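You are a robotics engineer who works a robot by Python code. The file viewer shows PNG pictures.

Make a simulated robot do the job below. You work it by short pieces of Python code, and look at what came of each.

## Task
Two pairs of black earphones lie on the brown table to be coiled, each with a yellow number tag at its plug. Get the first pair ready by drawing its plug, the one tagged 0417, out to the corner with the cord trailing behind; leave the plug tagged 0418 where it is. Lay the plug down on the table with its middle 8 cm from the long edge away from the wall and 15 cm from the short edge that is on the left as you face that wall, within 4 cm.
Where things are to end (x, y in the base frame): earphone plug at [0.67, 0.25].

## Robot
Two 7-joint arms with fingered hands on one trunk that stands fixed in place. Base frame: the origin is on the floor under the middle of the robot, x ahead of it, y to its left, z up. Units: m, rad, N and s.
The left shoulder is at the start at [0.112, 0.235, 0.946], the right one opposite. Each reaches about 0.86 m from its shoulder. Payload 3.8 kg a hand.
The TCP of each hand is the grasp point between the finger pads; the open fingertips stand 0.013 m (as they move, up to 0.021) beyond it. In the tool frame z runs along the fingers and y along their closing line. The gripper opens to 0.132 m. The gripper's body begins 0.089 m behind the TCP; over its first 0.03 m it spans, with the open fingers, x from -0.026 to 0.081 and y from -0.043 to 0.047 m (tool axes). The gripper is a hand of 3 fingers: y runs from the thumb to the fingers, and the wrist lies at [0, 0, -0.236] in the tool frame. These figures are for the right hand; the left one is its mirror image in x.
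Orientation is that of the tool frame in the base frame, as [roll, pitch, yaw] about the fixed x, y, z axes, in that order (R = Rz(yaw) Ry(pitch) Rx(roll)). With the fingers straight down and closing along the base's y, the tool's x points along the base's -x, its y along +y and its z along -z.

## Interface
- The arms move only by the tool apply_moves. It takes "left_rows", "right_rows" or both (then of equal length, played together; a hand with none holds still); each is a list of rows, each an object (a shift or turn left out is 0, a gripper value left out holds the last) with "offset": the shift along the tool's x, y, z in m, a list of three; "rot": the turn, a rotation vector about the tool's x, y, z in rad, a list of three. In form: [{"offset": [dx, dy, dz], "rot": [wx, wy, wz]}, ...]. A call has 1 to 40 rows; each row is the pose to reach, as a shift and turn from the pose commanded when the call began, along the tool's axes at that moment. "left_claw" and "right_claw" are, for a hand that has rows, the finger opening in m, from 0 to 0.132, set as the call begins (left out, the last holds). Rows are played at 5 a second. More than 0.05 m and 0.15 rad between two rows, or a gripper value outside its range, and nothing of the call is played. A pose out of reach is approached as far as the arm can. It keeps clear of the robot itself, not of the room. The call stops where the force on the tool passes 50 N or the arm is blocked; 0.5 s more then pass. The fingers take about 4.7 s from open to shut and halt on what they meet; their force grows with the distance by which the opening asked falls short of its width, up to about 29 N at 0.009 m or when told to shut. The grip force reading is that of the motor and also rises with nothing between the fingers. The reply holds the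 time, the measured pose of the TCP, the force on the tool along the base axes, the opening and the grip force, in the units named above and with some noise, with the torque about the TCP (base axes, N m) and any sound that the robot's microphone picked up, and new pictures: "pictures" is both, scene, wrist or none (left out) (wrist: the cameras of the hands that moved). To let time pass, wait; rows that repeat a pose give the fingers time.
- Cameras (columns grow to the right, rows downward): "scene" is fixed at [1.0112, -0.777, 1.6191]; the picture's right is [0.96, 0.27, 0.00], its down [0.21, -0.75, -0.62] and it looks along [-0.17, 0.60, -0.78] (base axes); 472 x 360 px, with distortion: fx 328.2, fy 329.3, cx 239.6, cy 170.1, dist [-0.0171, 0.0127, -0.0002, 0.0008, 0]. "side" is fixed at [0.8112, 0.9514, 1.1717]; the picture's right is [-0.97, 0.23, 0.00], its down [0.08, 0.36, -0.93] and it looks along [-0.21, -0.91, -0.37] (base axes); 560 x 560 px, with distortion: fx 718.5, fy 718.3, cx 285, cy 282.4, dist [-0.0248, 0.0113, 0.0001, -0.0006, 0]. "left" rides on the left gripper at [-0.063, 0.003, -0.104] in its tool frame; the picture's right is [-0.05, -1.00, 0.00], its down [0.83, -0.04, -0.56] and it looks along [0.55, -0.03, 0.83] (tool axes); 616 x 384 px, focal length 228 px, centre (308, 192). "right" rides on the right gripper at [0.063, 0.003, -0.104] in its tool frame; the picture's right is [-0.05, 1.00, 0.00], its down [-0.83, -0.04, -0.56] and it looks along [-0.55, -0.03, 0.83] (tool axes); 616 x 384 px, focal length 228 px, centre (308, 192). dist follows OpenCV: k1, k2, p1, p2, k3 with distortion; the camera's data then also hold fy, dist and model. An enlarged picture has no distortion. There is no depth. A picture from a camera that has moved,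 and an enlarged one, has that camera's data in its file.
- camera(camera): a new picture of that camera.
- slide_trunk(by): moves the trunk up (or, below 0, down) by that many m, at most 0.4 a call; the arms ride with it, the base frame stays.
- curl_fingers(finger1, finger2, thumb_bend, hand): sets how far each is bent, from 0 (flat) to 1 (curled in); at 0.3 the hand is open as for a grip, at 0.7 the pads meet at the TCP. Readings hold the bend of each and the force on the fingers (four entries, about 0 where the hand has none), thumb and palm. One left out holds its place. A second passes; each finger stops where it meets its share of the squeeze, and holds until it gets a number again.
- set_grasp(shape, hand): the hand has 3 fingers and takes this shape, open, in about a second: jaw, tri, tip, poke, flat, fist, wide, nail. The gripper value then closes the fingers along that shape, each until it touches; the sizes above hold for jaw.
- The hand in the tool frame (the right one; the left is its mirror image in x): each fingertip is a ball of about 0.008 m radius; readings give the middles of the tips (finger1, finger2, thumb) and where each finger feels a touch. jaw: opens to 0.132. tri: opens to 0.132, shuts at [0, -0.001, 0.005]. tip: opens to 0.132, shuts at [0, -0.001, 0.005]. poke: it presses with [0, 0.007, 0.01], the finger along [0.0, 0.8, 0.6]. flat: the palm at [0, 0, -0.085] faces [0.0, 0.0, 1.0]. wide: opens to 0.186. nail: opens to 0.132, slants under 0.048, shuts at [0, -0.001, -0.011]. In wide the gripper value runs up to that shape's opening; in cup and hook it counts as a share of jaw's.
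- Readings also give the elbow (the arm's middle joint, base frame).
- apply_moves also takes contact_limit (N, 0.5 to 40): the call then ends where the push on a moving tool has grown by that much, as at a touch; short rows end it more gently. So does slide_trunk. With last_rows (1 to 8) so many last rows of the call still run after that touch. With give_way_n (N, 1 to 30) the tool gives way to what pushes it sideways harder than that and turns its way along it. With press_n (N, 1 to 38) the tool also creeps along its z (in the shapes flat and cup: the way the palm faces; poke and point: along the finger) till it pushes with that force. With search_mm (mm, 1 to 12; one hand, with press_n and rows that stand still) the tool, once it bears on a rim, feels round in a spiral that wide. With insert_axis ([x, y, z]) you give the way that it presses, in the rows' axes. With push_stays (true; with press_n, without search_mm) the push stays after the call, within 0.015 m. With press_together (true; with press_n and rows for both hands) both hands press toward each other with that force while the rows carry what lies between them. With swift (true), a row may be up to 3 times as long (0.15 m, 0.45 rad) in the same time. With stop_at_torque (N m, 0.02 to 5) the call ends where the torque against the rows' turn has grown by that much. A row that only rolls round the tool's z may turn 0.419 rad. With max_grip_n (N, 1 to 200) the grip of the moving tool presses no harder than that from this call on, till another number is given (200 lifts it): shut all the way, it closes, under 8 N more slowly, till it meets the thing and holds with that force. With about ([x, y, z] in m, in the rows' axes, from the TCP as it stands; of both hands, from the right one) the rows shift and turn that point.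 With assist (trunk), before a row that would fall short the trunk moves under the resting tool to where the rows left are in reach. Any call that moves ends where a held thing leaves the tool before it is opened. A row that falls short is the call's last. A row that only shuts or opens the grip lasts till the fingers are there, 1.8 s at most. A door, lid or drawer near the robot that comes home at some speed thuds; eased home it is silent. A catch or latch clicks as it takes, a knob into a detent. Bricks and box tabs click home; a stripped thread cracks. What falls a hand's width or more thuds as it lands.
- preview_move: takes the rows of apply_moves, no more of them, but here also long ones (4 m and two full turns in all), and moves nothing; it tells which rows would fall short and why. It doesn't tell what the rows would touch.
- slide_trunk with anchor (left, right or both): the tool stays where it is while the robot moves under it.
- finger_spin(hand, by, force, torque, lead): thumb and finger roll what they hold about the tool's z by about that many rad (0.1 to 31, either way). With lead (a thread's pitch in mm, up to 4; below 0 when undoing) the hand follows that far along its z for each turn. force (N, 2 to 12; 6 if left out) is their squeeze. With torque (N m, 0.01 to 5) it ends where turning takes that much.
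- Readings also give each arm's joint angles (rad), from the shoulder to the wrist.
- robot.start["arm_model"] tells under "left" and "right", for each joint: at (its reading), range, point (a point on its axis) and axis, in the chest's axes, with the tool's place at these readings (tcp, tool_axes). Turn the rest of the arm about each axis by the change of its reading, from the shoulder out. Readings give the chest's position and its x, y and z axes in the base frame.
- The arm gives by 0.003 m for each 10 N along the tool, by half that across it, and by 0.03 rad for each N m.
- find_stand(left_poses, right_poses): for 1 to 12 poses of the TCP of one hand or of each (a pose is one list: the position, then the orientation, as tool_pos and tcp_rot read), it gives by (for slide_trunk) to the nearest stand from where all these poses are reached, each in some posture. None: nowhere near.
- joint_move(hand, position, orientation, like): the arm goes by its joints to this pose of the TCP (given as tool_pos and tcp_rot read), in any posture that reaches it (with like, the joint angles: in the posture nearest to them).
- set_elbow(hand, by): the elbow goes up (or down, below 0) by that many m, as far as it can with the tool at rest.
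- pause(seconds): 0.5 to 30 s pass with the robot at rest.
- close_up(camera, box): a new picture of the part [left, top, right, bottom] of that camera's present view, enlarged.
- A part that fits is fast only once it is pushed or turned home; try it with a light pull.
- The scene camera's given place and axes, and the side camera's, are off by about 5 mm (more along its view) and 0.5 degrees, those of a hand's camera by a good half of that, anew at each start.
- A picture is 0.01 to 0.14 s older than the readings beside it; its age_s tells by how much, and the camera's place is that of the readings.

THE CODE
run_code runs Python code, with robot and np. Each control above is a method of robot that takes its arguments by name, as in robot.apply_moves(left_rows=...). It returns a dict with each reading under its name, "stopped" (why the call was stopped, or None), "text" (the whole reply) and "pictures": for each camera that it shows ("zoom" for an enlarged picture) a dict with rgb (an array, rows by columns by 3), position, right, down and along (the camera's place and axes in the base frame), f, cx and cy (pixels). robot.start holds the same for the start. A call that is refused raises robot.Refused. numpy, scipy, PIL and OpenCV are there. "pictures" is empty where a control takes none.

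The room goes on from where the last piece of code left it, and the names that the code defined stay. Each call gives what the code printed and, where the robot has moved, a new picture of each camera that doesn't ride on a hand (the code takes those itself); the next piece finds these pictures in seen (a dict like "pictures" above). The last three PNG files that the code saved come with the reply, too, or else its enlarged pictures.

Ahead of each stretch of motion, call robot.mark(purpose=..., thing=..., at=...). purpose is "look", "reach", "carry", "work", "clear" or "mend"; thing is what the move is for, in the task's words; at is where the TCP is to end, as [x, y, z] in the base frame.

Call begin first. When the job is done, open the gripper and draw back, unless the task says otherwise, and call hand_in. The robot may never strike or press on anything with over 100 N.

Request:
begin()

```text
The code runs in /workdir/runs/start0.
clock: 0.0
left_tool_pos: [0.4603, 0.3651, 0.9212]
left_tcp_rot: [3.141, 0.0, 3.14]
left_wrist_force: [0.7, -0.7, -0.2]
left_ft_torque: [0.02, 0.0, -0.01]
left_grip_width: 0.1321
left_gripper_force: 0.0
left_shape: jaw
left_bend: [0.3, 0.3, 0.3]
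left_finger forces: [0.0, 0.0, 0.0, 0.1, 0.1, 0.0]
left_fingertips: [[-0.0122, 0.0738, 0.0048], [0.012, 0.0736, 0.0046], [0.0005, -0.0745, 0.004]]
left_joint angles: [1.939, 1.698, -0.737, 1.819, -1.229, 2.011, -0.846]
left_elbow: [0.2462, 0.5214, 1.0231]
right_tool_pos: [0.5208, -0.106, 0.9381]
right_tcp_rot: [3.141, 0.002, -3.141]
right_wrist_force: [0.2, 0.5, 0.1]
right_ft_torque: [0.0, 0.0, 0.03]
right_grip_width: 0.1319
right_gripper_force: 0.1
right_shape: jaw
right_bend: [0.3, 0.3, 0.3]
right_finger forces: [0.0, 0.0, 0.0, 0.0, 0.0, 0.1]
right_fingertips: [[0.0123, 0.0738, 0.0047], [-0.0126, 0.074, 0.005], [0.0002, -0.0749, 0.0044]]
right_joint angles: [2.327, 0.965, -0.99, 1.576, 1.829, -2.011, -0.34]
right_elbow: [0.4064, -0.3456, 1.0423]
trunk travel left (down, up): [-0.242, 0.24]
chest position: [0.0652, 0.0, 0.9479]
chest axes: [[0.8112, -0.0002, -0.5848], [0.0002, 1.0, 0.0], [0.5848, -0.0001, 0.8112]]
at 0 s; pictures: scene, side
```

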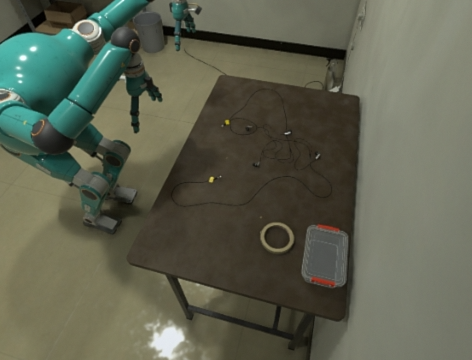

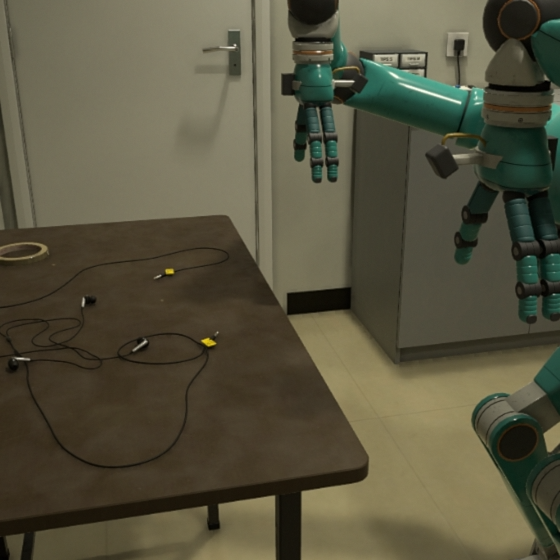

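```python
from PIL import Image
import os
print(robot.start.keys())
for k,v in robot.start['pictures'].items():
    print(k,{a:b for a,b in v.items() if a!='rgb'})
z1=robot.close_up(camera='side',box=[170,305,250,385])
z2=robot.close_up(camera='side',box=[130,235,210,315])
z3=robot.close_up(camera='scene',box=[160,70,350,215])
for i,z in enumerate([z1,z2,z3]):
    p=z['pictures']['zoom']; print({a:b for a,b in p.items() if a!='rgb'},p['rgb'].shape)
    Image.fromarray(p['rgb']).save(f'z{i}.png')
```

```text
dict_keys(['stopped', 'text', 'clock', 'left_tool_pos', 'left_tcp_rot', 'left_wrist_force', 'left_ft_torque', 'left_grip_width', 'left_gripper_force', 'left_shape', 'left_bend', 'left_finger forces', 'left_fingertips', 'left_joint angles', 'left_elbow', 'right_tool_pos', 'right_tcp_rot', 'right_wrist_force', 'right_ft_torque', 'right_grip_width', 'right_gripper_force', 'right_shape', 'right_bend', 'right_finger forces', 'right_fingertips', 'right_joint angles', 'right_elbow', 'trunk travel left (down, up)', 'chest position', 'chest axes', 'pictures', 'arm_model'])
scene {'position': array([ 1.0112, -0.777 ,  1.6191]), 'right': array([0.9636, 0.2673, 0.    ]), 'down': array([ 0.2091, -0.7536, -0.6232]), 'along': array([-0.1666,  0.6005, -0.7821]), 'f': 328.2, 'cx': 239.6, 'cy': 170.1, 'fy': 329.3, 'dist': array([-0.0171,  0.0127, -0.0002,  0.0008,  0.    ]), 'model': 'radial', 'age_s': 0.104}
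right {'position': array([ 0.4569, -0.1004,  1.0415]), 'right': array([0.0526, 0.9986, 0.001 ]), 'down': array([ 0.8292, -0.0442,  0.5573]), 'along': array([ 0.5566, -0.0284, -0.8303]), 'f': 227.7, 'cx': 308.0, 'cy': 192.0, 'age_s': 0.019}
left {'position': array([0.5225, 0.3685, 1.0245]), 'right': array([ 5.330e-02, -9.985e-01, -4.000e-04]), 'down': array([-0.8309, -0.0445,  0.5547]), 'along': array([-0.554 , -0.0292, -0.832 ]), 'f': 227.7, 'cx': 308.0, 'cy': 192.0, 'age_s': 0.039}
side {'position': array([0.8112, 0.9514, 1.1717]), 'right': array([-0.9734,  0.2291,  0.    ]), 'down': array([ 0.084 ,  0.357 , -0.9303]), 'along': array([-0.2132, -0.9056, -0.3667]), 'f': 718.5, 'cx': 285.0, 'cy': 282.4, 'fy': 718.3, 'dist': array([-0.0248,  0.0113,  0.0001, -0.0006,  0.    ]), 'model': 'radial', 'age_s': 0.08}
{'position': array([0.8112, 0.9514, 1.1717]), 'right': array([-0.9734,  0.2291,  0.    ]), 'down': array([ 0.084 ,  0.357 , -0.9303]), 'along': array([-0.2132, -0.9056, -0.3667]), 'f': 5023.0, 'cx': 804.3, 'cy': -157.9, 'age_s': 0.08} (560, 560, 3)
{'position': array([0.8112, 0.9514, 1.1717]), 'right': array([-0.9734,  0.2291,  0.    ]), 'down': array([ 0.084 ,  0.357 , -0.9303]), 'along': array([-0.2132, -0.9056, -0.3667]), 'f': 5023.0, 'cx': 1084.3, 'cy': 331.5, 'age_s': 0.08} (560, 560, 3)
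{'position': array([ 1.0112, -0.777 ,  1.6191]), 'right': array([0.9636, 0.2673, 0.    ]), 'down': array([ 0.2091, -0.7536, -0.6232]), 'along': array([-0.1666,  0.6005, -0.7821]), 'f': 809.2, 'cx': 198.0, 'cy': 246.5, 'age_s': 0.104} (357, 472, 3)
at 0 s; pictures: z0.png, z1.png, z2.png
```

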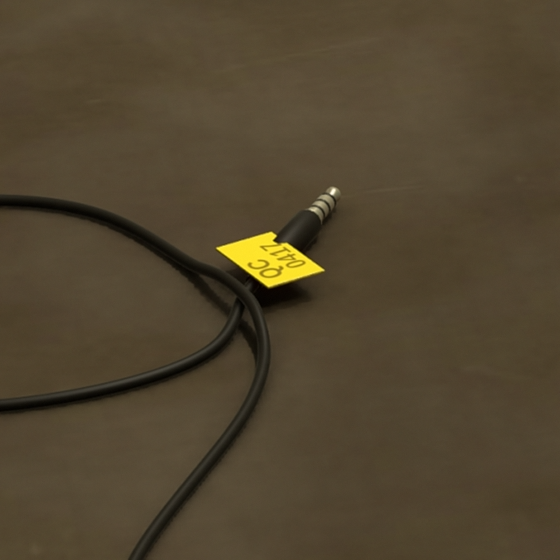

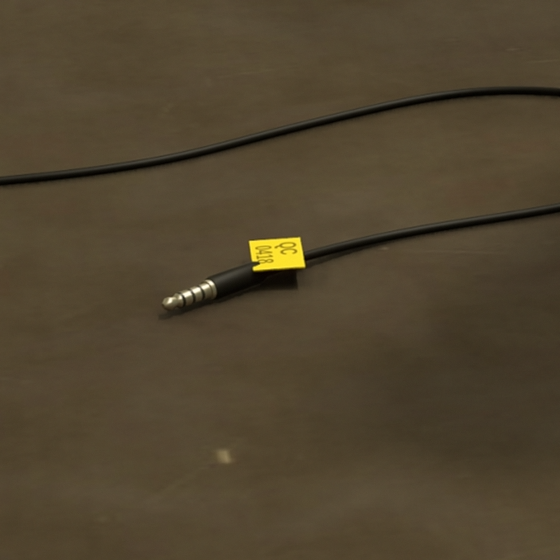

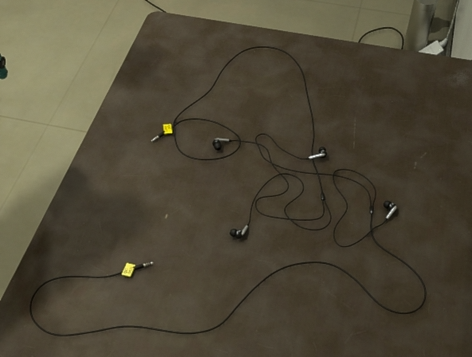

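```python
Z={}
def cu(name,cam,box,scale=1):
    z=robot.close_up(camera=cam,box=box); p=z['pictures']['zoom']; Z[name]=p
    im=Image.fromarray(p['rgb'])
    if scale!=1: im=im.resize((int(im.width*scale),int(im.height*scale)),Image.LANCZOS)
    im.save(name+'.png'); return p
Z['s417']=z1['pictures']['zoom'];Z['s418']=z2['pictures']['zoom']
cu('a','scene',[205,100,265,146],2)
cu('b','scene',[240,110,330,179],2)
cu('c','side',[0,260,230,490],2)
```

```text
at 0 s; pictures: a.png, b.png, c.png
```

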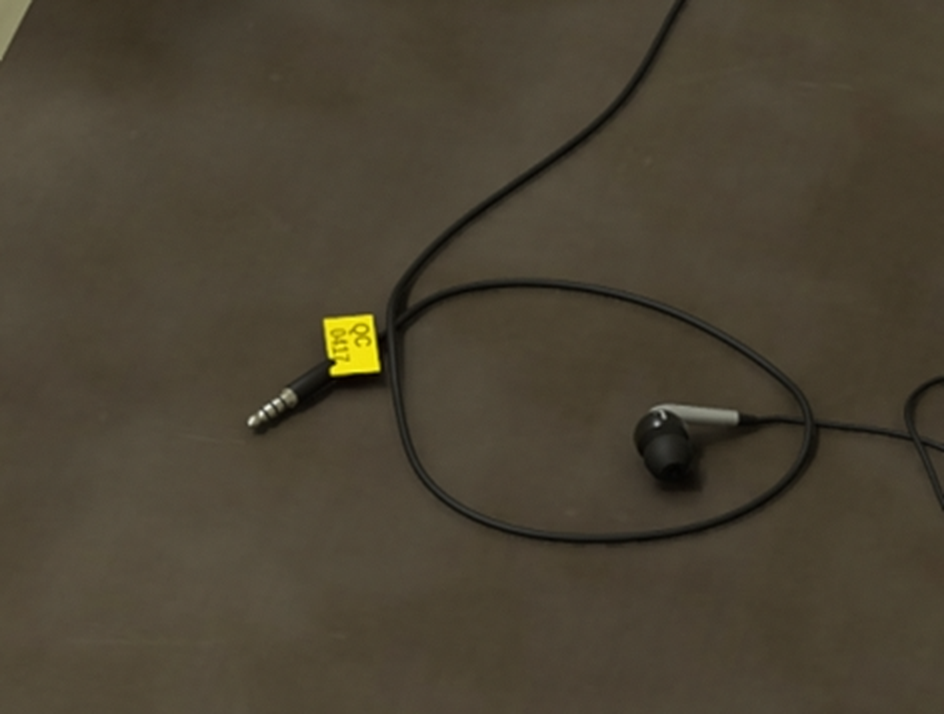

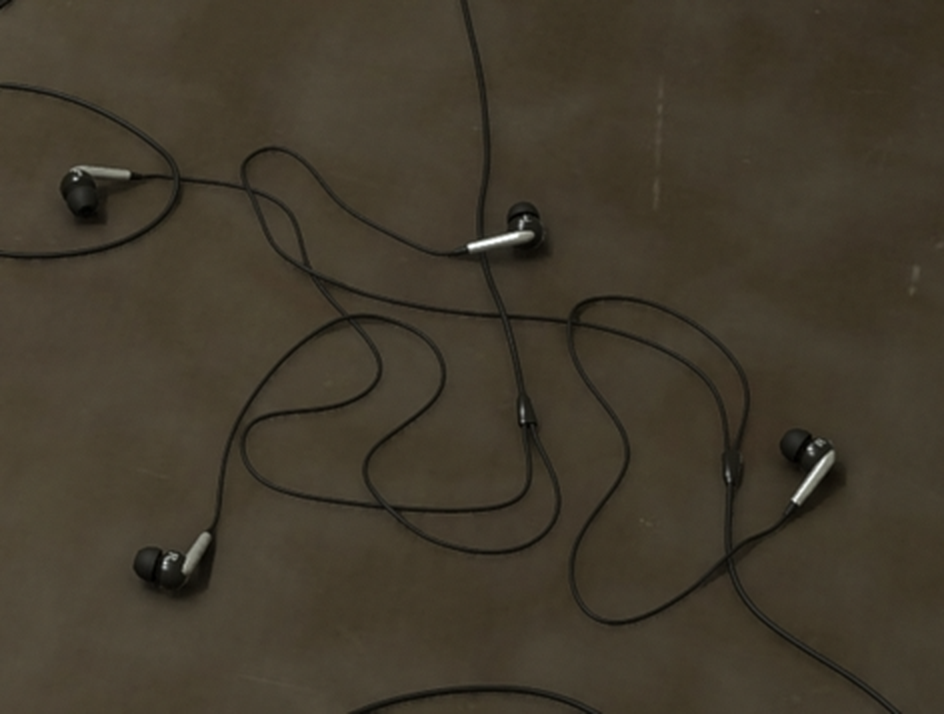

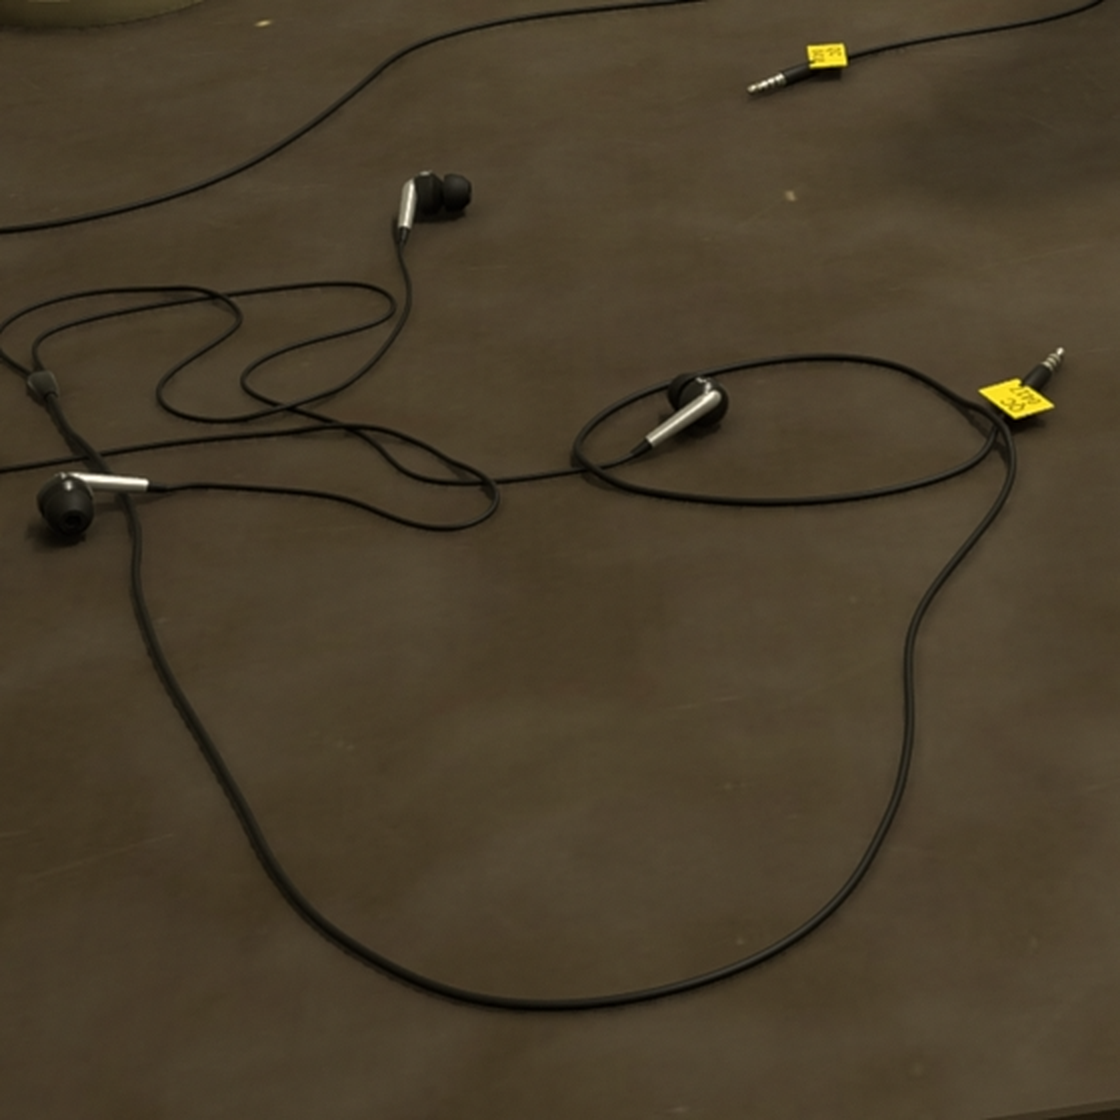

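```python
import cv2
def ray(p,u,v):
    if 'dist' in p:
        K=np.array([[p['f'],0,p['cx']],[0,p['fy'],p['cy']],[0,0,1]])
        x,y=cv2.undistortPoints(np.array([[[u,v]]],float),K,np.array(p['dist']))[0,0]
    else:
        x,y=(u-p['cx'])/p['f'],(v-p['cy'])/p['f']
    d=np.array(p['along'])+x*np.array(p['right'])+y*np.array(p['down'])
    return np.array(p['position']),d/np.linalg.norm(d)
def tri(*rs):
    A=np.zeros((3,3));b=np.zeros(3)
    for o,d in rs:
        M=np.eye(3)-np.outer(d,d);A+=M;b+=M@o
    X=np.linalg.solve(A,b)
    return X.round(4),[round(float(np.linalg.norm(np.cross(X-o,d))),4) for o,d in rs]
def onz(p,u,v,z):
    o,d=ray(p,u,v);return o+d*(z-o[2])/d[2]
def proj(p,X):
    d=np.array(X)-p['position'];z=d@p['along']
    return p['cx']+p['f']*(d@p['right'])/z,p['cy']+p.get('fy',p['f'])*(d@p['down'])/z
print('tip',tri(ray(Z['a'],250/2,425/2),ray(Z['s417'],335,190)))
print('junc',tri(ray(Z['a'],291/2,397/2),ray(Z['s417'],312,216)))
print('tag',tri(ray(Z['a'],352/2,345/2),ray(Z['s417'],271,260)))
print('split',tri(ray(Z['b'],527/2,412/2),ray(Z['c'],42/2,386/2)))
print('bud stem end',tri(ray(Z['b'],208/2,535/2),ray(Z['c'],404/2,228/2)))
print('bud stem end',tri(ray(Z['b'],469/2,248/2),ray(Z['c'],148/2,485/2)))
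print('bud stem end',tri(ray(Z['b'],131/2,175/2),ray(Z['c'],650/2,443/2)))
cu('d','scene',[200,60,260,106],2)
cu('e','side',[280,400,400,520],1)
for h in ['left','right']:
    Image.fromarray(robot.start['pictures'][h]['rgb']).save(h+'.png') if h=='right' else None
print(robot.start['arm_model'])
```

```text
tip (array([0.6998, 0.0704, 0.75  ]), [0.0024, 0.0024])
junc (array([0.7062, 0.082 , 0.7504]), [0.0028, 0.0028])
tag (array([0.7163, 0.1018, 0.7519]), [0.0023, 0.0023])
split (array([0.9746, 0.0271, 0.7499]), [0.0011, 0.0011])
bud stem end (array([ 0.8811, -0.0573,  0.7519]), [0.0021, 0.0021])
bud stem end (array([0.9407, 0.0981, 0.7514]), [0.0015, 0.0015])
bud stem end (array([0.8142, 0.103 , 0.7507]), [0.0023, 0.0023])
{'left': {'at': [1.93871, 1.69803, -0.73705, 1.81846, -1.22836, 2.00992, -0.84666], 'range': [[-1.15192, 2.96706], [-0.40143, 2.56563], [-2.56563, 2.56563], [0.03491, 2.51327], [-2.86234, 2.86234], [-2.00713, 2.00713], [-3.00197, 3.00197]], 'point': [[0.02, 0.1739, 0.0], [0.039, 0.2347, 0.0265], [0.0546, 0.324, 0.0604], [0.1011, 0.5209, 0.1646], [0.137, 0.4874, 0.2515], [0.198, 0.3661, 0.4016], [0.2302, 0.3661, 0.3569]], 'axis': [[0.0, -0.9553, -0.2955], [-0.3597, -0.2757, 0.8914], [-0.1604, -0.9228, -0.3502], [0.9224, -0.0138, -0.3861], [-0.3014, 0.5994, -0.7415], [0.5374, 0.7492, 0.3872], [-0.5847, 0.0002, 0.8112]], 'slides': [False, False, False, False, False, False, False], 'tcp': [0.3362, 0.3661, 0.2098], 'tool_axes': [[-0.8112, -0.0003, -0.5847], [-0.0001, 1.0, -0.0003], [0.5847, -0.0002, -0.8112]]}, 'right': {'at': [2.326, 0.96552, -0.98943, 1.57586, 1.82945, -2.0101, -0.34121], 'range': [[-1.15192, 2.96706], [-0.40143, 2.56563], [-2.56563, 2.56563], [0.03491, 2.51327], [-2.86234, 2.86234], [-2.00713, 2.00713], [-3.00197, 3.00197]], 'point':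 [[0.02, -0.1739, 0.0], [0.0349, -0.2328, 0.0328], [0.0903, -0.2744, 0.1003], [0.2195, -0.3464, 0.2733], [0.2361, -0.2778, 0.3437], [0.2354, -0.1052, 0.4494], [0.2676, -0.1052, 0.4048]], 'axis': [[0.0, -0.9553, 0.2955], [0.6854, -0.2152, -0.6956], [0.5727, -0.4306, 0.6975], [-0.8197, -0.3015, 0.487], [-0.0034, 0.8529, 0.5221], [0.7634, -0.335, 0.5523], [0.5861, -0.0002, -0.8103]], 'slides': [False, False, False, False, False, False, False], 'tcp': [0.3739, -0.1053, 0.2579], 'tool_axes': [[-0.8103, 0.0004, -0.5861], [0.0005, 1.0, 0.0001], [0.5861, -0.0002, -0.8103]]}}
at 0 s; pictures: d.png, e.png, right.png
```

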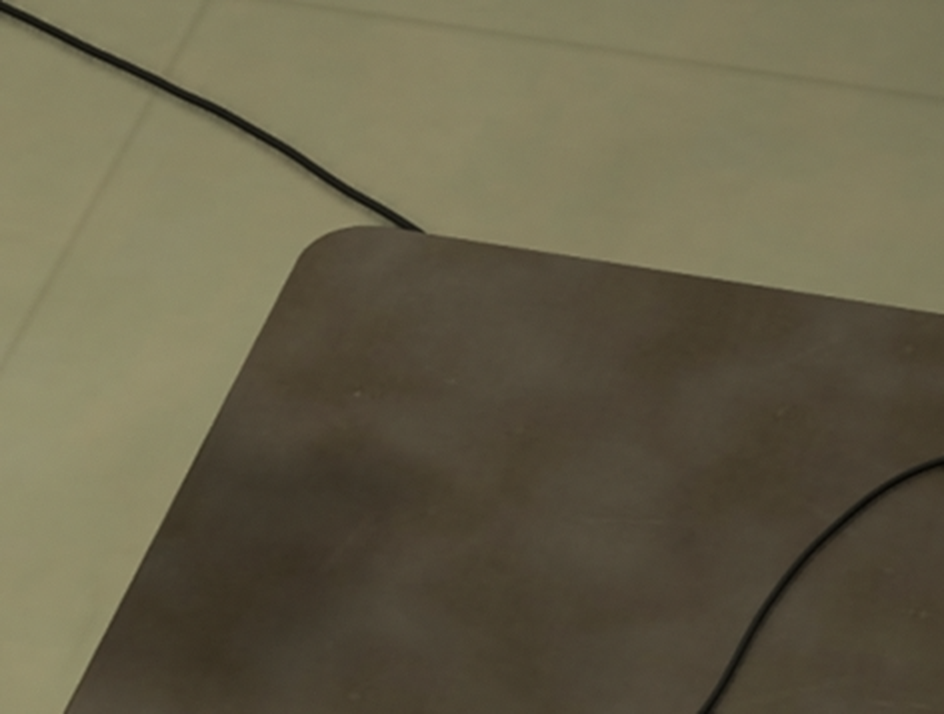

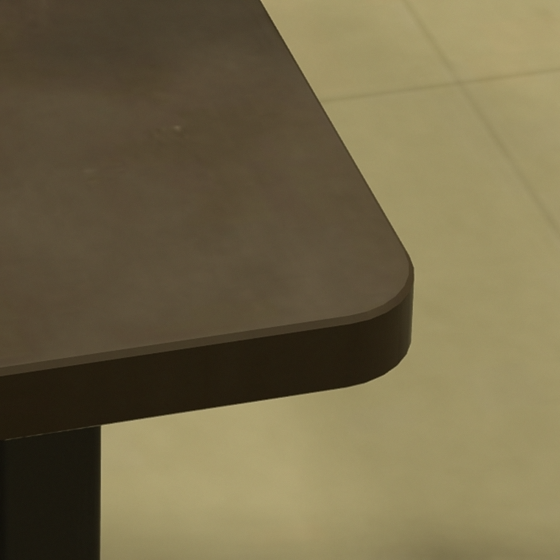

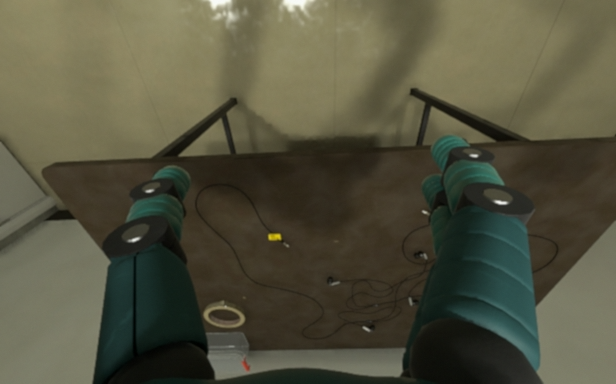

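```python
zt=0.748
for uv in [(65,713),(295,265),(430,233),(943,314)]: print('scene edge',onz(Z['d'],uv[0]/2,uv[1]/2,zt).round(4))
for uv in [(261,0),(405,250),(350,320),(0,372)]: print('side edge',onz(Z['e'],*uv,zt).round(4))
def top(p,name,x0=0.55,x1=1.1,y0=-0.2,y1=0.45,s=1600,z=0.749):
    # picture: up = +x, left = +y
    W=int((y1-y0)*s);H=int((x1-x0)*s)
    yy,xx=np.meshgrid(y1-np.arange(W)/s,x1-np.arange(H)/s)
    X=np.stack([xx,yy,np.full_like(xx,z)],-1)
    u,v=proj(p,X)
    im=cv2.remap(p['rgb'],u.astype('f4'),v.astype('f4'),cv2.INTER_CUBIC)
    im=np.clip(im*1.7,0,255).astype('u1')
    for x in np.arange(np.ceil(x0*20)/20,x1,0.05):
        r=int((x1-x)*s);cv2.line(im,(0,r),(20,r),(0,255,255),1);cv2.putText(im,f'{x:.2f}',(22,r+4),0,0.4,(0,255,255))
    for y in np.arange(np.ceil(y0*20)/20,y1,0.05):
        c=int((y1-y)*s);cv2.line(im,(c,0),(c,20),(0,255,255),1);cv2.putText(im,f'{y:.2f}',(c-14,32),0,0.4,(0,255,255))
    cv2.circle(im,(int((y1-0.25)*s),int((x1-0.67)*s)),int(0.04*s),(0,255,0),1)
    Image.fromarray(im).save(name)
Z['all0']=z3['pictures']['zoom']
top(Z['all0'],'top0.png')
from scipy.spatial.transform import Rotation as Ro
for yaw in [180,180+61,180+61-180,180+30,180+90,180-30]:
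    for zz in [0.755,0.83]:
        try:
            r=robot.find_stand(left_poses=[[0.708,0.086,zz,np.pi,0,np.radians(yaw)],[0.67,0.25,zz,np.pi,0,np.radians(yaw)]])
            print('L',yaw,zz,r['text'])
        except Exception as e: print(e)
        try:
            r=robot.find_stand(right_poses=[[0.708,0.086,zz,np.pi,0,np.radians(yaw)],[0.67,0.25,zz,np.pi,0,np.radians(yaw)]])
            print('R',yaw,zz,r['text'])
        except Exception as e: print(e)
```

```text
scene edge [0.5988 0.1698 0.748 ]
scene edge [0.5976 0.3683 0.748 ]
scene edge [0.63   0.3929 0.748 ]
scene edge [0.7792 0.3952 0.748 ]
side edge [0.5919 0.2733 0.748 ]
side edge [0.5922 0.38   0.748 ]
side edge [0.6116 0.401  0.748 ]
side edge [0.6867 0.4012 0.748 ]
L 180 0.755 by: None
R 180 0.755 by: None
L 180 0.83 by: None
R 180 0.83 by: None
L 241 0.755 by: None
R 241 0.755 by: None
L 241 0.83 by: None
R 241 0.83 by: None
L 61 0.755 by: None
R 61 0.755 by: None
L 61 0.83 by: None
R 61 0.83 by: None
L 210 0.755 by: None
R 210 0.755 by: None
L 210 0.83 by: None
R 210 0.83 by: None
L 270 0.755 by: None
R 270 0.755 by: None
L 270 0.83 by: None
R 270 0.83 by: None
L 150 0.755 by: None
R 150 0.755 by: None
L 150 0.83 by: None
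R 150 0.83 by: None
at 0 s; pictures: scene, side, top0.png
```

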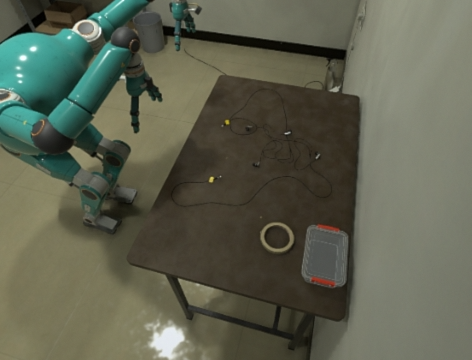

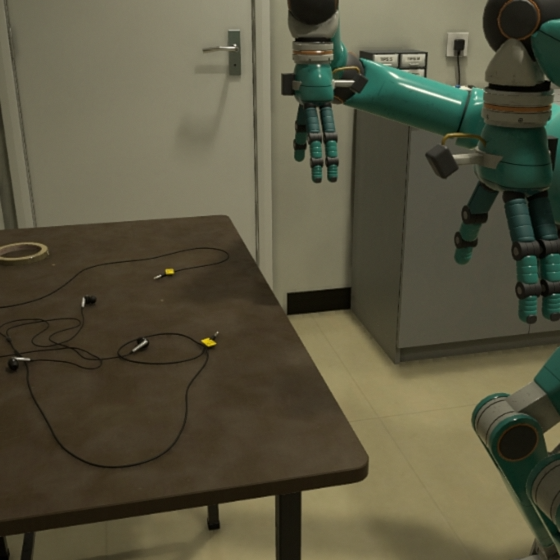

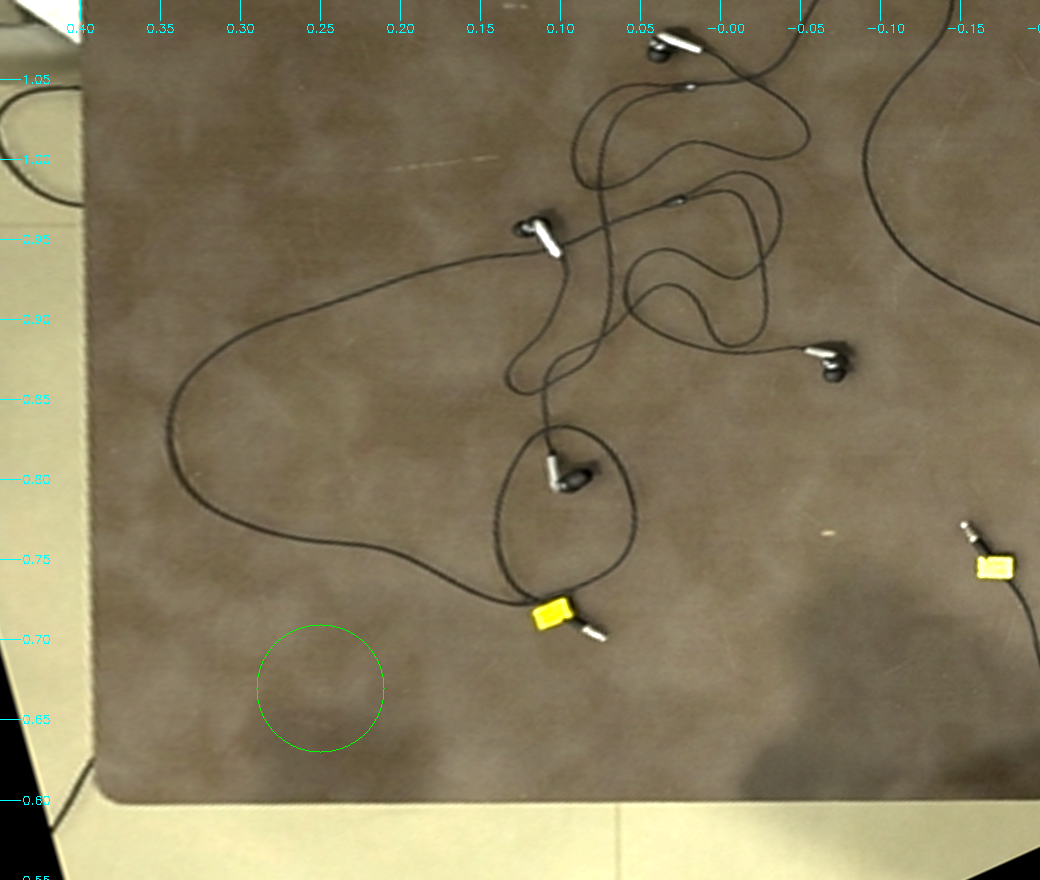

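```python
S=robot.start
def Rm(rpy): return Ro.from_euler('xyz',rpy).as_matrix()
def row(p0,R0,p,R): return {'offset':(R0.T@(np.array(p)-p0)).tolist(),'rot':Ro.from_matrix(R0.T@R).as_rotvec().tolist()}
print(robot.find_stand(left_poses=[list(S['left_tool_pos'])+list(S['left_tcp_rot'])]))
for x in [0.55,0.6,0.65,0.68,0.7]:
    print(x,robot.find_stand(left_poses=[[x,0.086,0.755,np.pi,0,np.pi]])['text'],robot.find_stand(left_poses=[[x,0.25,0.755,np.pi,0,np.pi]])['text'])
p0=np.array(S['left_tool_pos']);R0=Rm(S['left_tcp_rot'])
for yaw in [180,241,61]:
    r=robot.preview_move(left_rows=[row(p0,R0,[0.708,0.086,0.755],Rm([np.pi,0,np.radians(yaw)]))])
    print(yaw,r['text'])
```

```text
{'stopped': None, 'text': 'by: 0.0', 'by': 0.0, 'pictures': {}}
0.55 by: 0.0 by: 0.0
0.6 by: 0.0 by: 0.0
0.65 by: -0.1 by: -0.1
0.68 by: -0.1 by: -0.1
0.7 by: None by: -0.1
180 every row is in reach
left fingertips at the last pose, as now bent (base frame): [[0.721, 0.161, 0.75], [0.697, 0.161, 0.75], [0.709, 0.012, 0.751]]
241 every row is in reach
left fingertips at the last pose, as now bent (base frame): [[0.65, 0.134, 0.75], [0.638, 0.113, 0.75], [0.775, 0.051, 0.751]]
61 left hand would fall short: row 1 (row 1: joint 7 at its end (1 is at the shoulder); short by 0.011 m and 0.052 rad; another posture of the arm reaches the last pose; with assist the robot looks for a place from which the rows are in reach)
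left fingertips at the last pose, as now bent (base frame): [[0.768, 0.041, 0.75], [0.779, 0.062, 0.75], [0.643, 0.124, 0.751]]
at 0 s; pictures: scene, side
```

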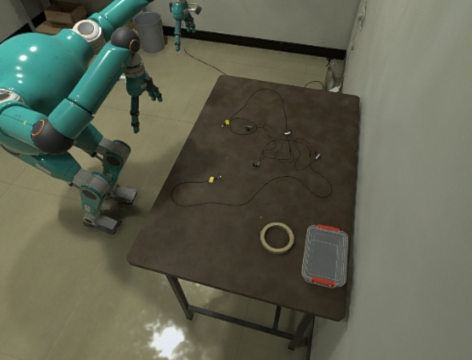

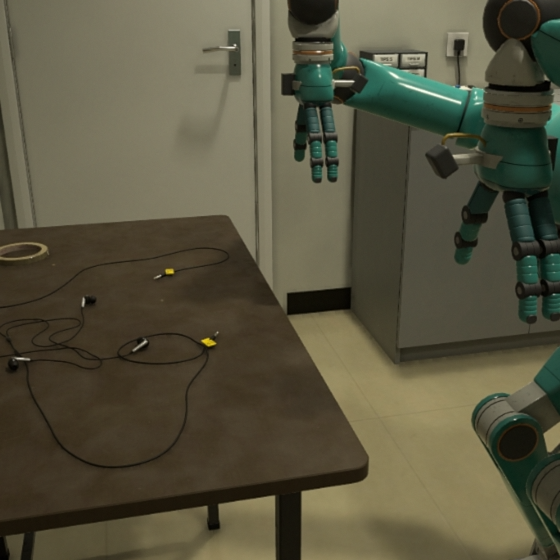

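```python
Rg=Rm([np.pi,0,np.radians(241)])
for z in [0.75,0.80,0.84]:
  for x in [0.70,0.71,0.72,0.73,0.75,0.78]:
    r=robot.preview_move(left_rows=[row(p0,R0,[x,0.086,z],Rg)])
    print(z,x,r['text'].split('\n')[0])
for x in np.arange(0.6,0.72,0.01):
    print(round(x,2),robot.find_stand(left_poses=[[x,0.086,0.755,np.pi,0,np.radians(241)]])['text'])
for yaw in [120,135,150]:
    r=robot.preview_move(left_rows=[row(p0,R0,[0.708,0.086,0.755],Rg),row(p0,R0,[0.67,0.25,0.77],Rm([np.pi,0,np.radians(yaw)]))]);print(yaw,r['text'].split('\n')[0])
cu('f','side',[190,322,230,362],2)
cu('g','scene',[216,114,240,132],2)
```

```text
0.75 0.7 every row is in reach
0.75 0.71 every row is in reach
0.75 0.72 left hand would fall short: row 1 (row 1: the arm is stretched; short by 0.005 m and 0.017 rad; the last pose is in reach with the trunk moved by -0.05 m; with assist the robot looks for a place from which the rows are in reach)
0.75 0.73 left hand would fall short: row 1 (row 1: the arm is stretched; short by 0.017 m and 0.035 rad; the last pose is in reach with the trunk moved by -0.1 m; with assist the robot looks for a place from which the rows are in reach)
0.75 0.75 left hand would fall short: row 1 (row 1: the arm is stretched; short by 0.043 m and 0.105 rad; no clear posture reaches the last pose from here; it does with the tool turned by [-0.244, -0.454, 0.0] rad about the base axes; with assist the robot looks for a place from which the rows are in reach)
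0.75 0.78 left hand would fall short: row 1 (row 1: the arm is stretched; short by 0.08 m and 0.175 rad; no clear posture reaches the last pose from here; it does with the tool turned by [-0.244, -0.454, 0.0] rad about the base axes; with assist the robot looks for a place from which the rows are in reach)
0.8 0.7 every row is in reach
0.8 0.71 every row is in reach
0.8 0.72 left hand would fall short: row 1 (row 1: the arm is stretched; short by 0.01 m and 0.017 rad; no clear posture reaches the last pose from here; it does with the tool turned by [-0.122, -0.227, 0.0] rad about the base axes; with assist the robot looks for a place from which the rows are in reach)
0.8 0.73 left hand would fall short: row 1 (row 1: the arm is stretched; short by 0.023 m and 0.052 rad; no clear posture reaches the last pose from here; it does with the tool turned by [-0.244, -0.454, 0.0] rad about the base axes; with assist the robot looks for a place from which the rows are in reach)
0.8 0.75 left hand would fall short: row 1 (row 1: the arm is stretched; short by 0.048 m and 0.122 rad; no clear posture reaches the last pose from here; it does with the tool turned by [-0.244, -0.454, 0.0] rad about the base axes; with assist the robot looks for a place from which the rows are in reach)
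0.8 0.78 left hand would fall short: row 1 (row 1: the arm is stretched; short by 0.085 m and 0.209 rad; no clear posture reaches the last pose from here; it does with the tool turned by [-0.244, -0.454, 0.0] rad about the base axes; with assist the robot looks for a place from which the rows are in reach)
0.84 0.7 every row is in reach
0.84 0.71 left hand would fall short: row 1 (row 1: the arm is stretched; short by 0.006 m and 0.017 rad; no clear posture reaches the last pose from here; it does with the tool turned by [-0.122, -0.227, 0.0] rad about the base axes; with assist the robot looks for a place from which the rows are in reach)
0.84 0.72 left hand would fall short: row 1 (row 1: the arm is stretched; short by 0.019 m and 0.052 rad; no clear posture reaches the last pose from here; it does with the tool turned by [-0.122, -0.227, 0.0] rad about the base axes; with assist the robot looks for a place from which the rows are in reach)
0.84 0.73 left hand would fall short: row 1 (row 1: the arm is stretched; short by 0.031 m and 0.087 rad; no clear posture reaches the last pose from here; it does with the tool turned by [-0.244, -0.454, 0.0] rad about the base axes; with assist the robot looks for a place from which the rows are in reach)
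0.84 0.75 left hand would fall short: row 1 (row 1: the arm is stretched; short by 0.055 m and 0.14 rad; no clear posture reaches the last pose from here; it does with the tool turned by [-0.244, -0.454, 0.0] rad about the base axes; with assist the robot looks for a place from which the rows are in reach)
0.84 0.78 left hand would fall short: row 1 (row 1: the arm is stretched; short by 0.091 m and 0.227 rad; no clear posture reaches the last pose from here; it does with the tool turned by [-0.244, -0.454, 0.0] rad about the base axes; with assist the robot looks for a place from which the rows are in reach)
0.6 by: 0.0
0.61 by: 0.0
0.62 by: 0.0
0.63 by: -0.1
0.64 by: -0.1
0.65 by: -0.1
0.66 by: -0.1
0.67 by: -0.1
0.68 by: -0.1
0.69 by: -0.1
0.7 by: None
0.71 by: None
120 every row is in reach
135 every row is in reach
150 every row is in reach
at 0 s; pictures: scene, side, f.png, g.png
```

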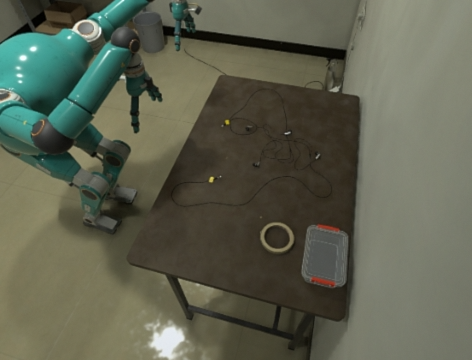

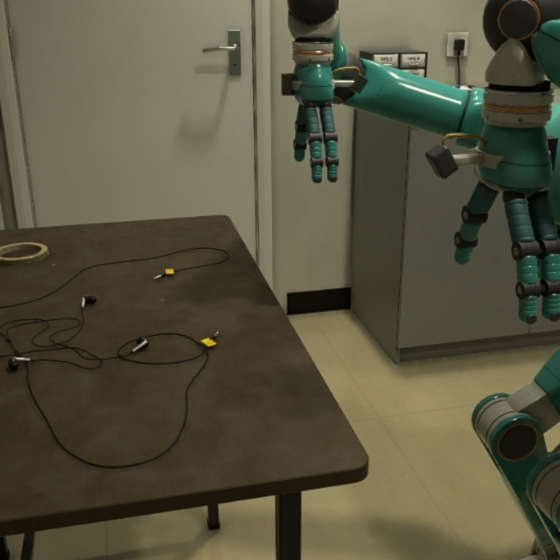

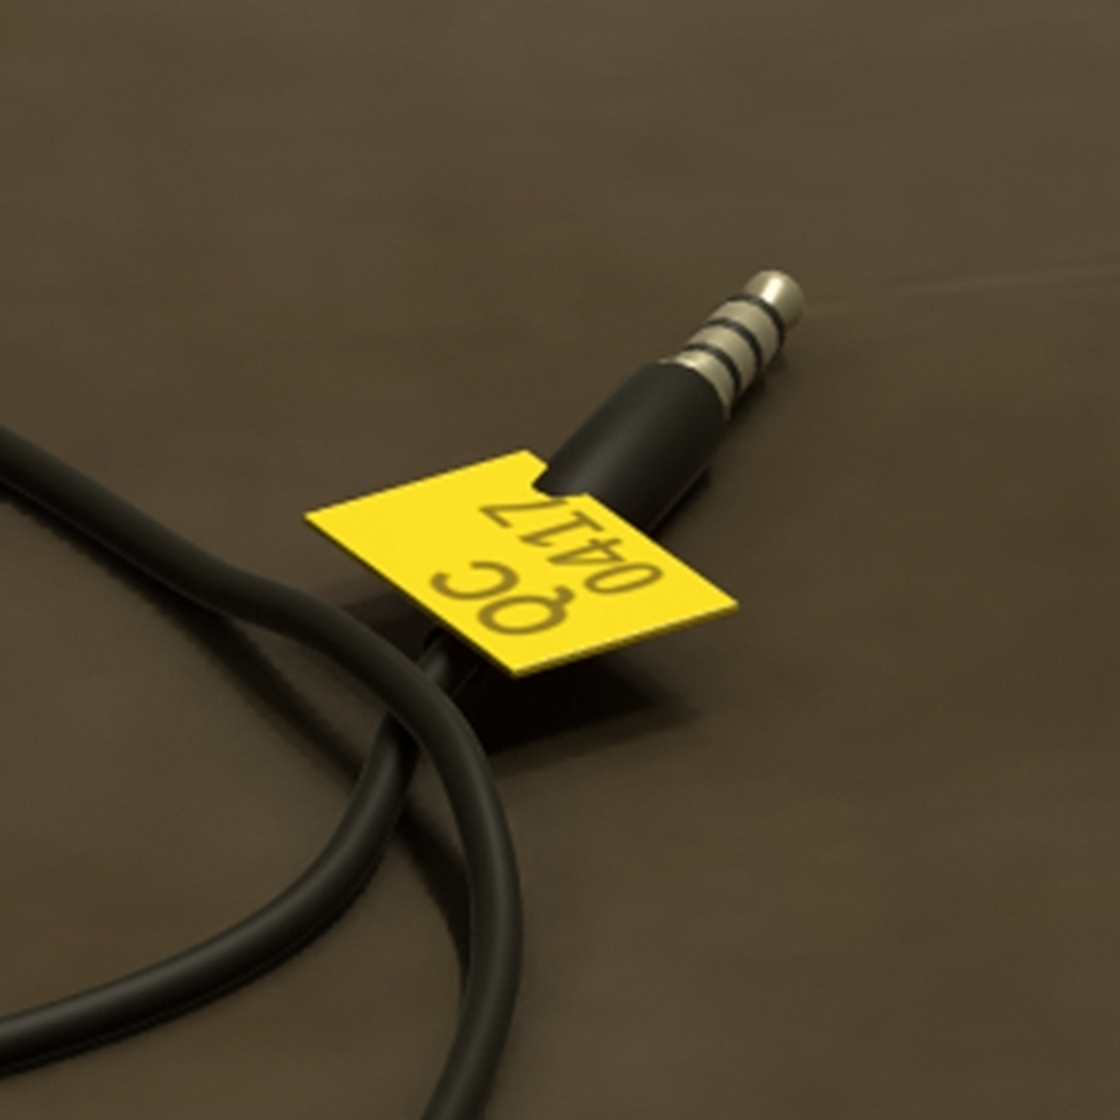

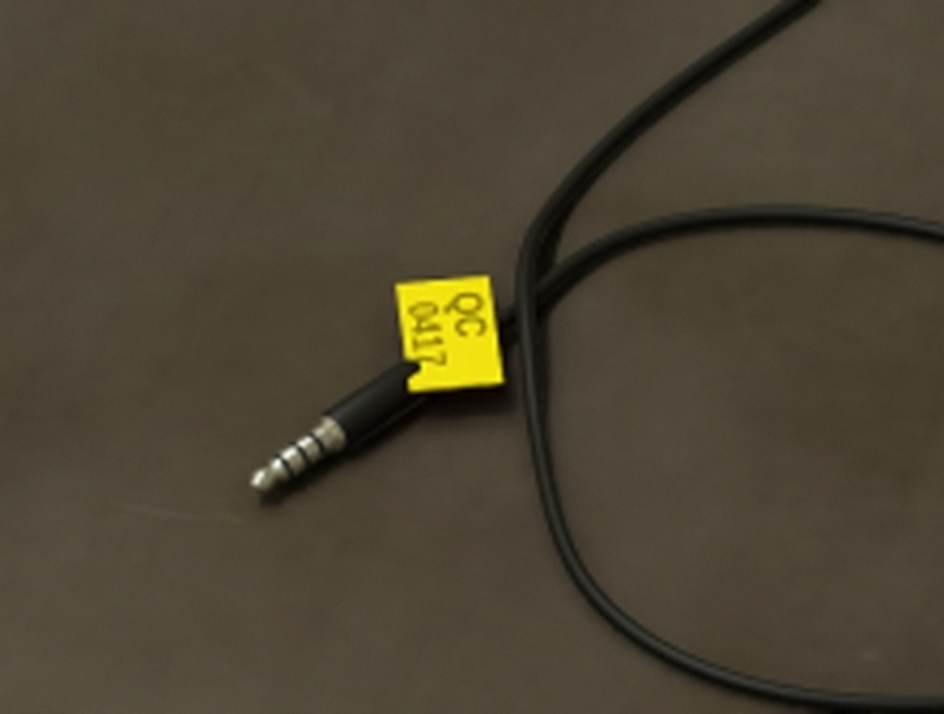

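```python
robot.mark(purpose='reach',thing='earphone plug tagged 0417',at=[0.708,0.086,0.75])
r=robot.slide_trunk(by=-0.08)
print(r['text'])
r=robot.set_grasp(shape='nail',hand='left')
print(r['text'])
last=r
```

```text
clock: 2.2
left_tool_pos: [0.4605, 0.3659, 0.8423]
left_tcp_rot: [3.141, 0.0, 3.14]
left_wrist_force: [0.4, 0.1, -0.3]
left_ft_torque: [0.0, 0.02, 0.0]
left_grip_width: 0.1321
left_gripper_force: 0.0
left_shape: jaw
left_bend: [0.3, 0.3, 0.3]
left_finger forces: [0.0, 0.0, 0.0, 0.0, 0.0, 0.0]
left_fingertips: [[-0.0122, 0.0738, 0.0048], [0.012, 0.0736, 0.0046], [0.0005, -0.0745, 0.004]]
left_joint angles: [2.047, 1.777, -0.747, 1.883, -1.178, 2.009, -0.82]
left_elbow: [0.2497, 0.5258, 0.9435]
right_tool_pos: [0.518, -0.1042, 0.8581]
right_tcp_rot: [-3.14, 0.0, 3.14]
right_wrist_force: [0.0, -0.3, 0.4]
right_ft_torque: [-0.03, 0.01, -0.01]
right_grip_width: 0.1319
right_gripper_force: 0.0
right_shape: jaw
right_bend: [0.3, 0.3, 0.3]
right_finger forces: [0.0, 0.1, 0.0, 0.0, 0.0, 0.0]
right_fingertips: [[0.0123, 0.0738, 0.0047], [-0.0126, 0.074, 0.005], [0.0002, -0.0749, 0.0044]]
right_joint angles: [2.429, 1.007, -0.998, 1.653, 1.88, -2.012, -0.271]
right_elbow: [0.4226, -0.354, 0.9618]
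trunk travel left (down, up): [-0.162, 0.32]
chest position: [0.0862, 0.0008, 0.8654]
chest axes: [[0.7584, 0.0, -0.6518], [0.0, 1.0, 0.0], [0.6518, 0.0, 0.7584]]
clock: 3.1
left_tool_pos: [0.4605, 0.3659, 0.8422]
left_tcp_rot: [3.141, 0.0, 3.14]
left_wrist_force: [-0.9, 0.7, -0.2]
left_ft_torque: [0.02, -0.02, -0.03]
left_grip_width: 0.1321
left_gripper_force: 0.0
left_shape: nail
left_bend: [0.3, 0.3, 0.3]
left_finger forces: [0.0, 0.0, 0.1, 0.0, 0.0, 0.0]
left_fingertips: [[-0.0122, 0.0738, 0.0048], [0.012, 0.0736, 0.0046], [0.0005, -0.0745, 0.004]]
left_joint angles: [2.047, 1.777, -0.747, 1.883, -1.178, 2.009, -0.82]
left_elbow: [0.2497, 0.5258, 0.9435]
right_tool_pos: [0.518, -0.1041, 0.858]
right_tcp_rot: [-3.14, 0.0, 3.14]
right_wrist_force: [1.2, -0.9, 0.1]
right_ft_torque: [-0.01, 0.0, 0.04]
right_grip_width: 0.1319
right_gripper_force: 0.0
right_shape: jaw
right_bend: [0.3, 0.3, 0.3]
right_finger forces: [0.1, 0.1, 0.0, 0.0, 0.0, 0.1]
right_fingertips: [[0.0123, 0.0738, 0.0047], [-0.0126, 0.074, 0.005], [0.0002, -0.0749, 0.0044]]
right_joint angles: [2.429, 1.007, -0.998, 1.653, 1.88, -2.012, -0.271]
right_elbow: [0.42, -0.3531, 0.9596]
trunk travel left (down, up): [-0.162, 0.32]
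chest position: [0.0861, 0.0008, 0.8654]
chest axes: [[0.7584, 0.0, -0.6518], [0.0, 1.0, 0.0], [0.6518, 0.0, 0.7584]]
at 3 s; pictures: scene, side
```

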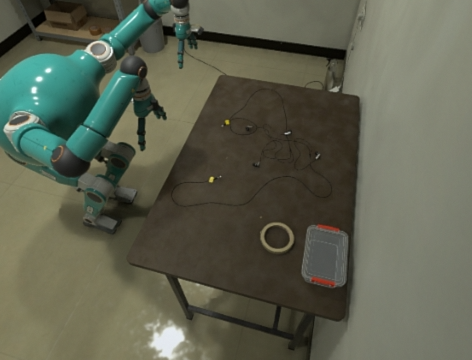

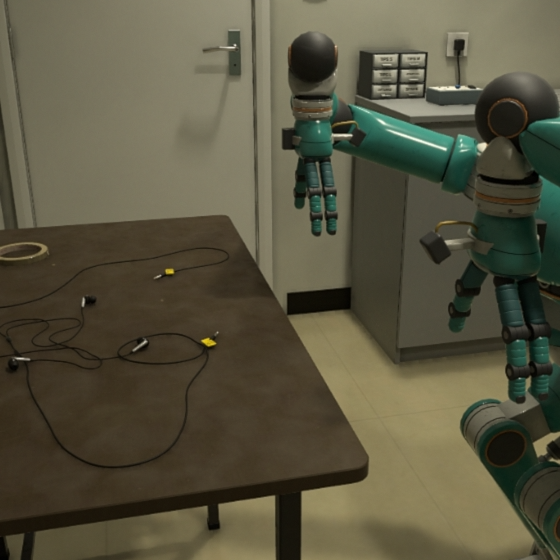

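```python
t1=onz(Z['f'],780/2,293/2,0.750);j1=onz(Z['f'],680/2,405/2,0.750);e1=onz(Z['f'],445/2,655/2,0.750)
t2=onz(Z['g'],253/2,486/2,0.750);j2=onz(Z['g'],337/2,429/2,0.750);e2=onz(Z['g'],505/2,322/2,0.750)
for t,j,e in [(t1,j1,e1),(t2,j2,e2)]:
    print(t.round(4),j.round(4),e.round(4),np.degrees(np.arctan2(*(t-j)[1::-1])),np.degrees(np.arctan2(*(t-e)[1::-1])),np.linalg.norm(t-j),np.linalg.norm(t-e))
def Ry(y): return Rm([np.pi,0,np.radians(y)])
cp=np.array(last['left_tool_pos']);cR=Rm(last['left_tcp_rot'])
def sm(s): return s*s*(3-2*s)
def show(r):
    print('stopped',r['stopped'])
    print('\n'.join(l for l in r['text'].split('\n') if not l.startswith('right_')))
H=np.array([0.709,0.087,0.785]);N=20
poses=[]
for i in range(1,N+1):
    s=sm(i/N);p=cp+(H-cp)*s;p[2]=cp[2]+(H[2]-cp[2])*s**2
    poses.append((p,Ry(180+61*s)))
rows=[row(cp,cR,*q) for q in poses]
pv=robot.preview_move(left_rows=rows);print(pv['text'])
if pv['text'].startswith('every row'):
    robot.mark(purpose='reach',thing='earphone plug tagged 0417',at=H.tolist())
    last=robot.apply_moves(left_rows=rows,left_claw=0.02,pictures='wrist');show(last)
    cp,cR=poses[-1]
    W=last['pictures']['left'];Image.fromarray(W['rgb']).resize((1232,768),Image.LANCZOS).save('w.png')
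```

```text
[0.6975 0.07   0.75  ] [0.704  0.0813 0.75  ] [0.7184 0.1054 0.75  ] -119.86286537513269 -120.59924617076335 0.013012665890914448 0.04113414694512274
[0.7021 0.0696 0.75  ] [0.7093 0.0823 0.75  ] [0.7242 0.1069 0.75  ] -119.41583431531986 -120.65525782098732 0.014627174078864548 0.043447977082838034
every row is in reach
left fingertips at the last pose, as now bent (base frame): [[0.651, 0.134, 0.779], [0.639, 0.113, 0.779], [0.775, 0.051, 0.78]]
stopped None
clock: 7.4
left_tool_pos: [0.7093, 0.0871, 0.7852]
left_tcp_rot: [3.141, 0.001, -2.077]
left_wrist_force: [-0.6, 0.3, 0.5]
left_ft_torque: [0.04, 0.0, 0.0]
left_grip_width: 0.0195
left_gripper_force: 0.0
left_shape: nail
left_bend: [0.7, 0.7, 0.53]
left_finger forces: [0.0, 0.0, 0.1, 0.0, 0.0, 0.0]
left_fingertips: [[-0.0121, 0.0182, -0.0106], [0.0119, 0.0186, -0.0112], [-0.0002, -0.0189, -0.0121]]
left_joint angles: [2.498, 0.574, -1.381, 0.564, -1.456, 1.789, 0.042]
left_elbow: [0.4477, 0.2145, 0.9519]
left joints allow a turn about the tool's z of: [2.967, -2.967]
trunk travel left (down, up): [-0.162, 0.32]
chest position: [0.0858, 0.0003, 0.8671]
chest axes: [[0.7601, 0.0001, -0.6498], [0.0, 1.0, 0.0001], [0.6498, -0.0001, 0.7601]]
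at 7 s; pictures: scene, side, w.png
```

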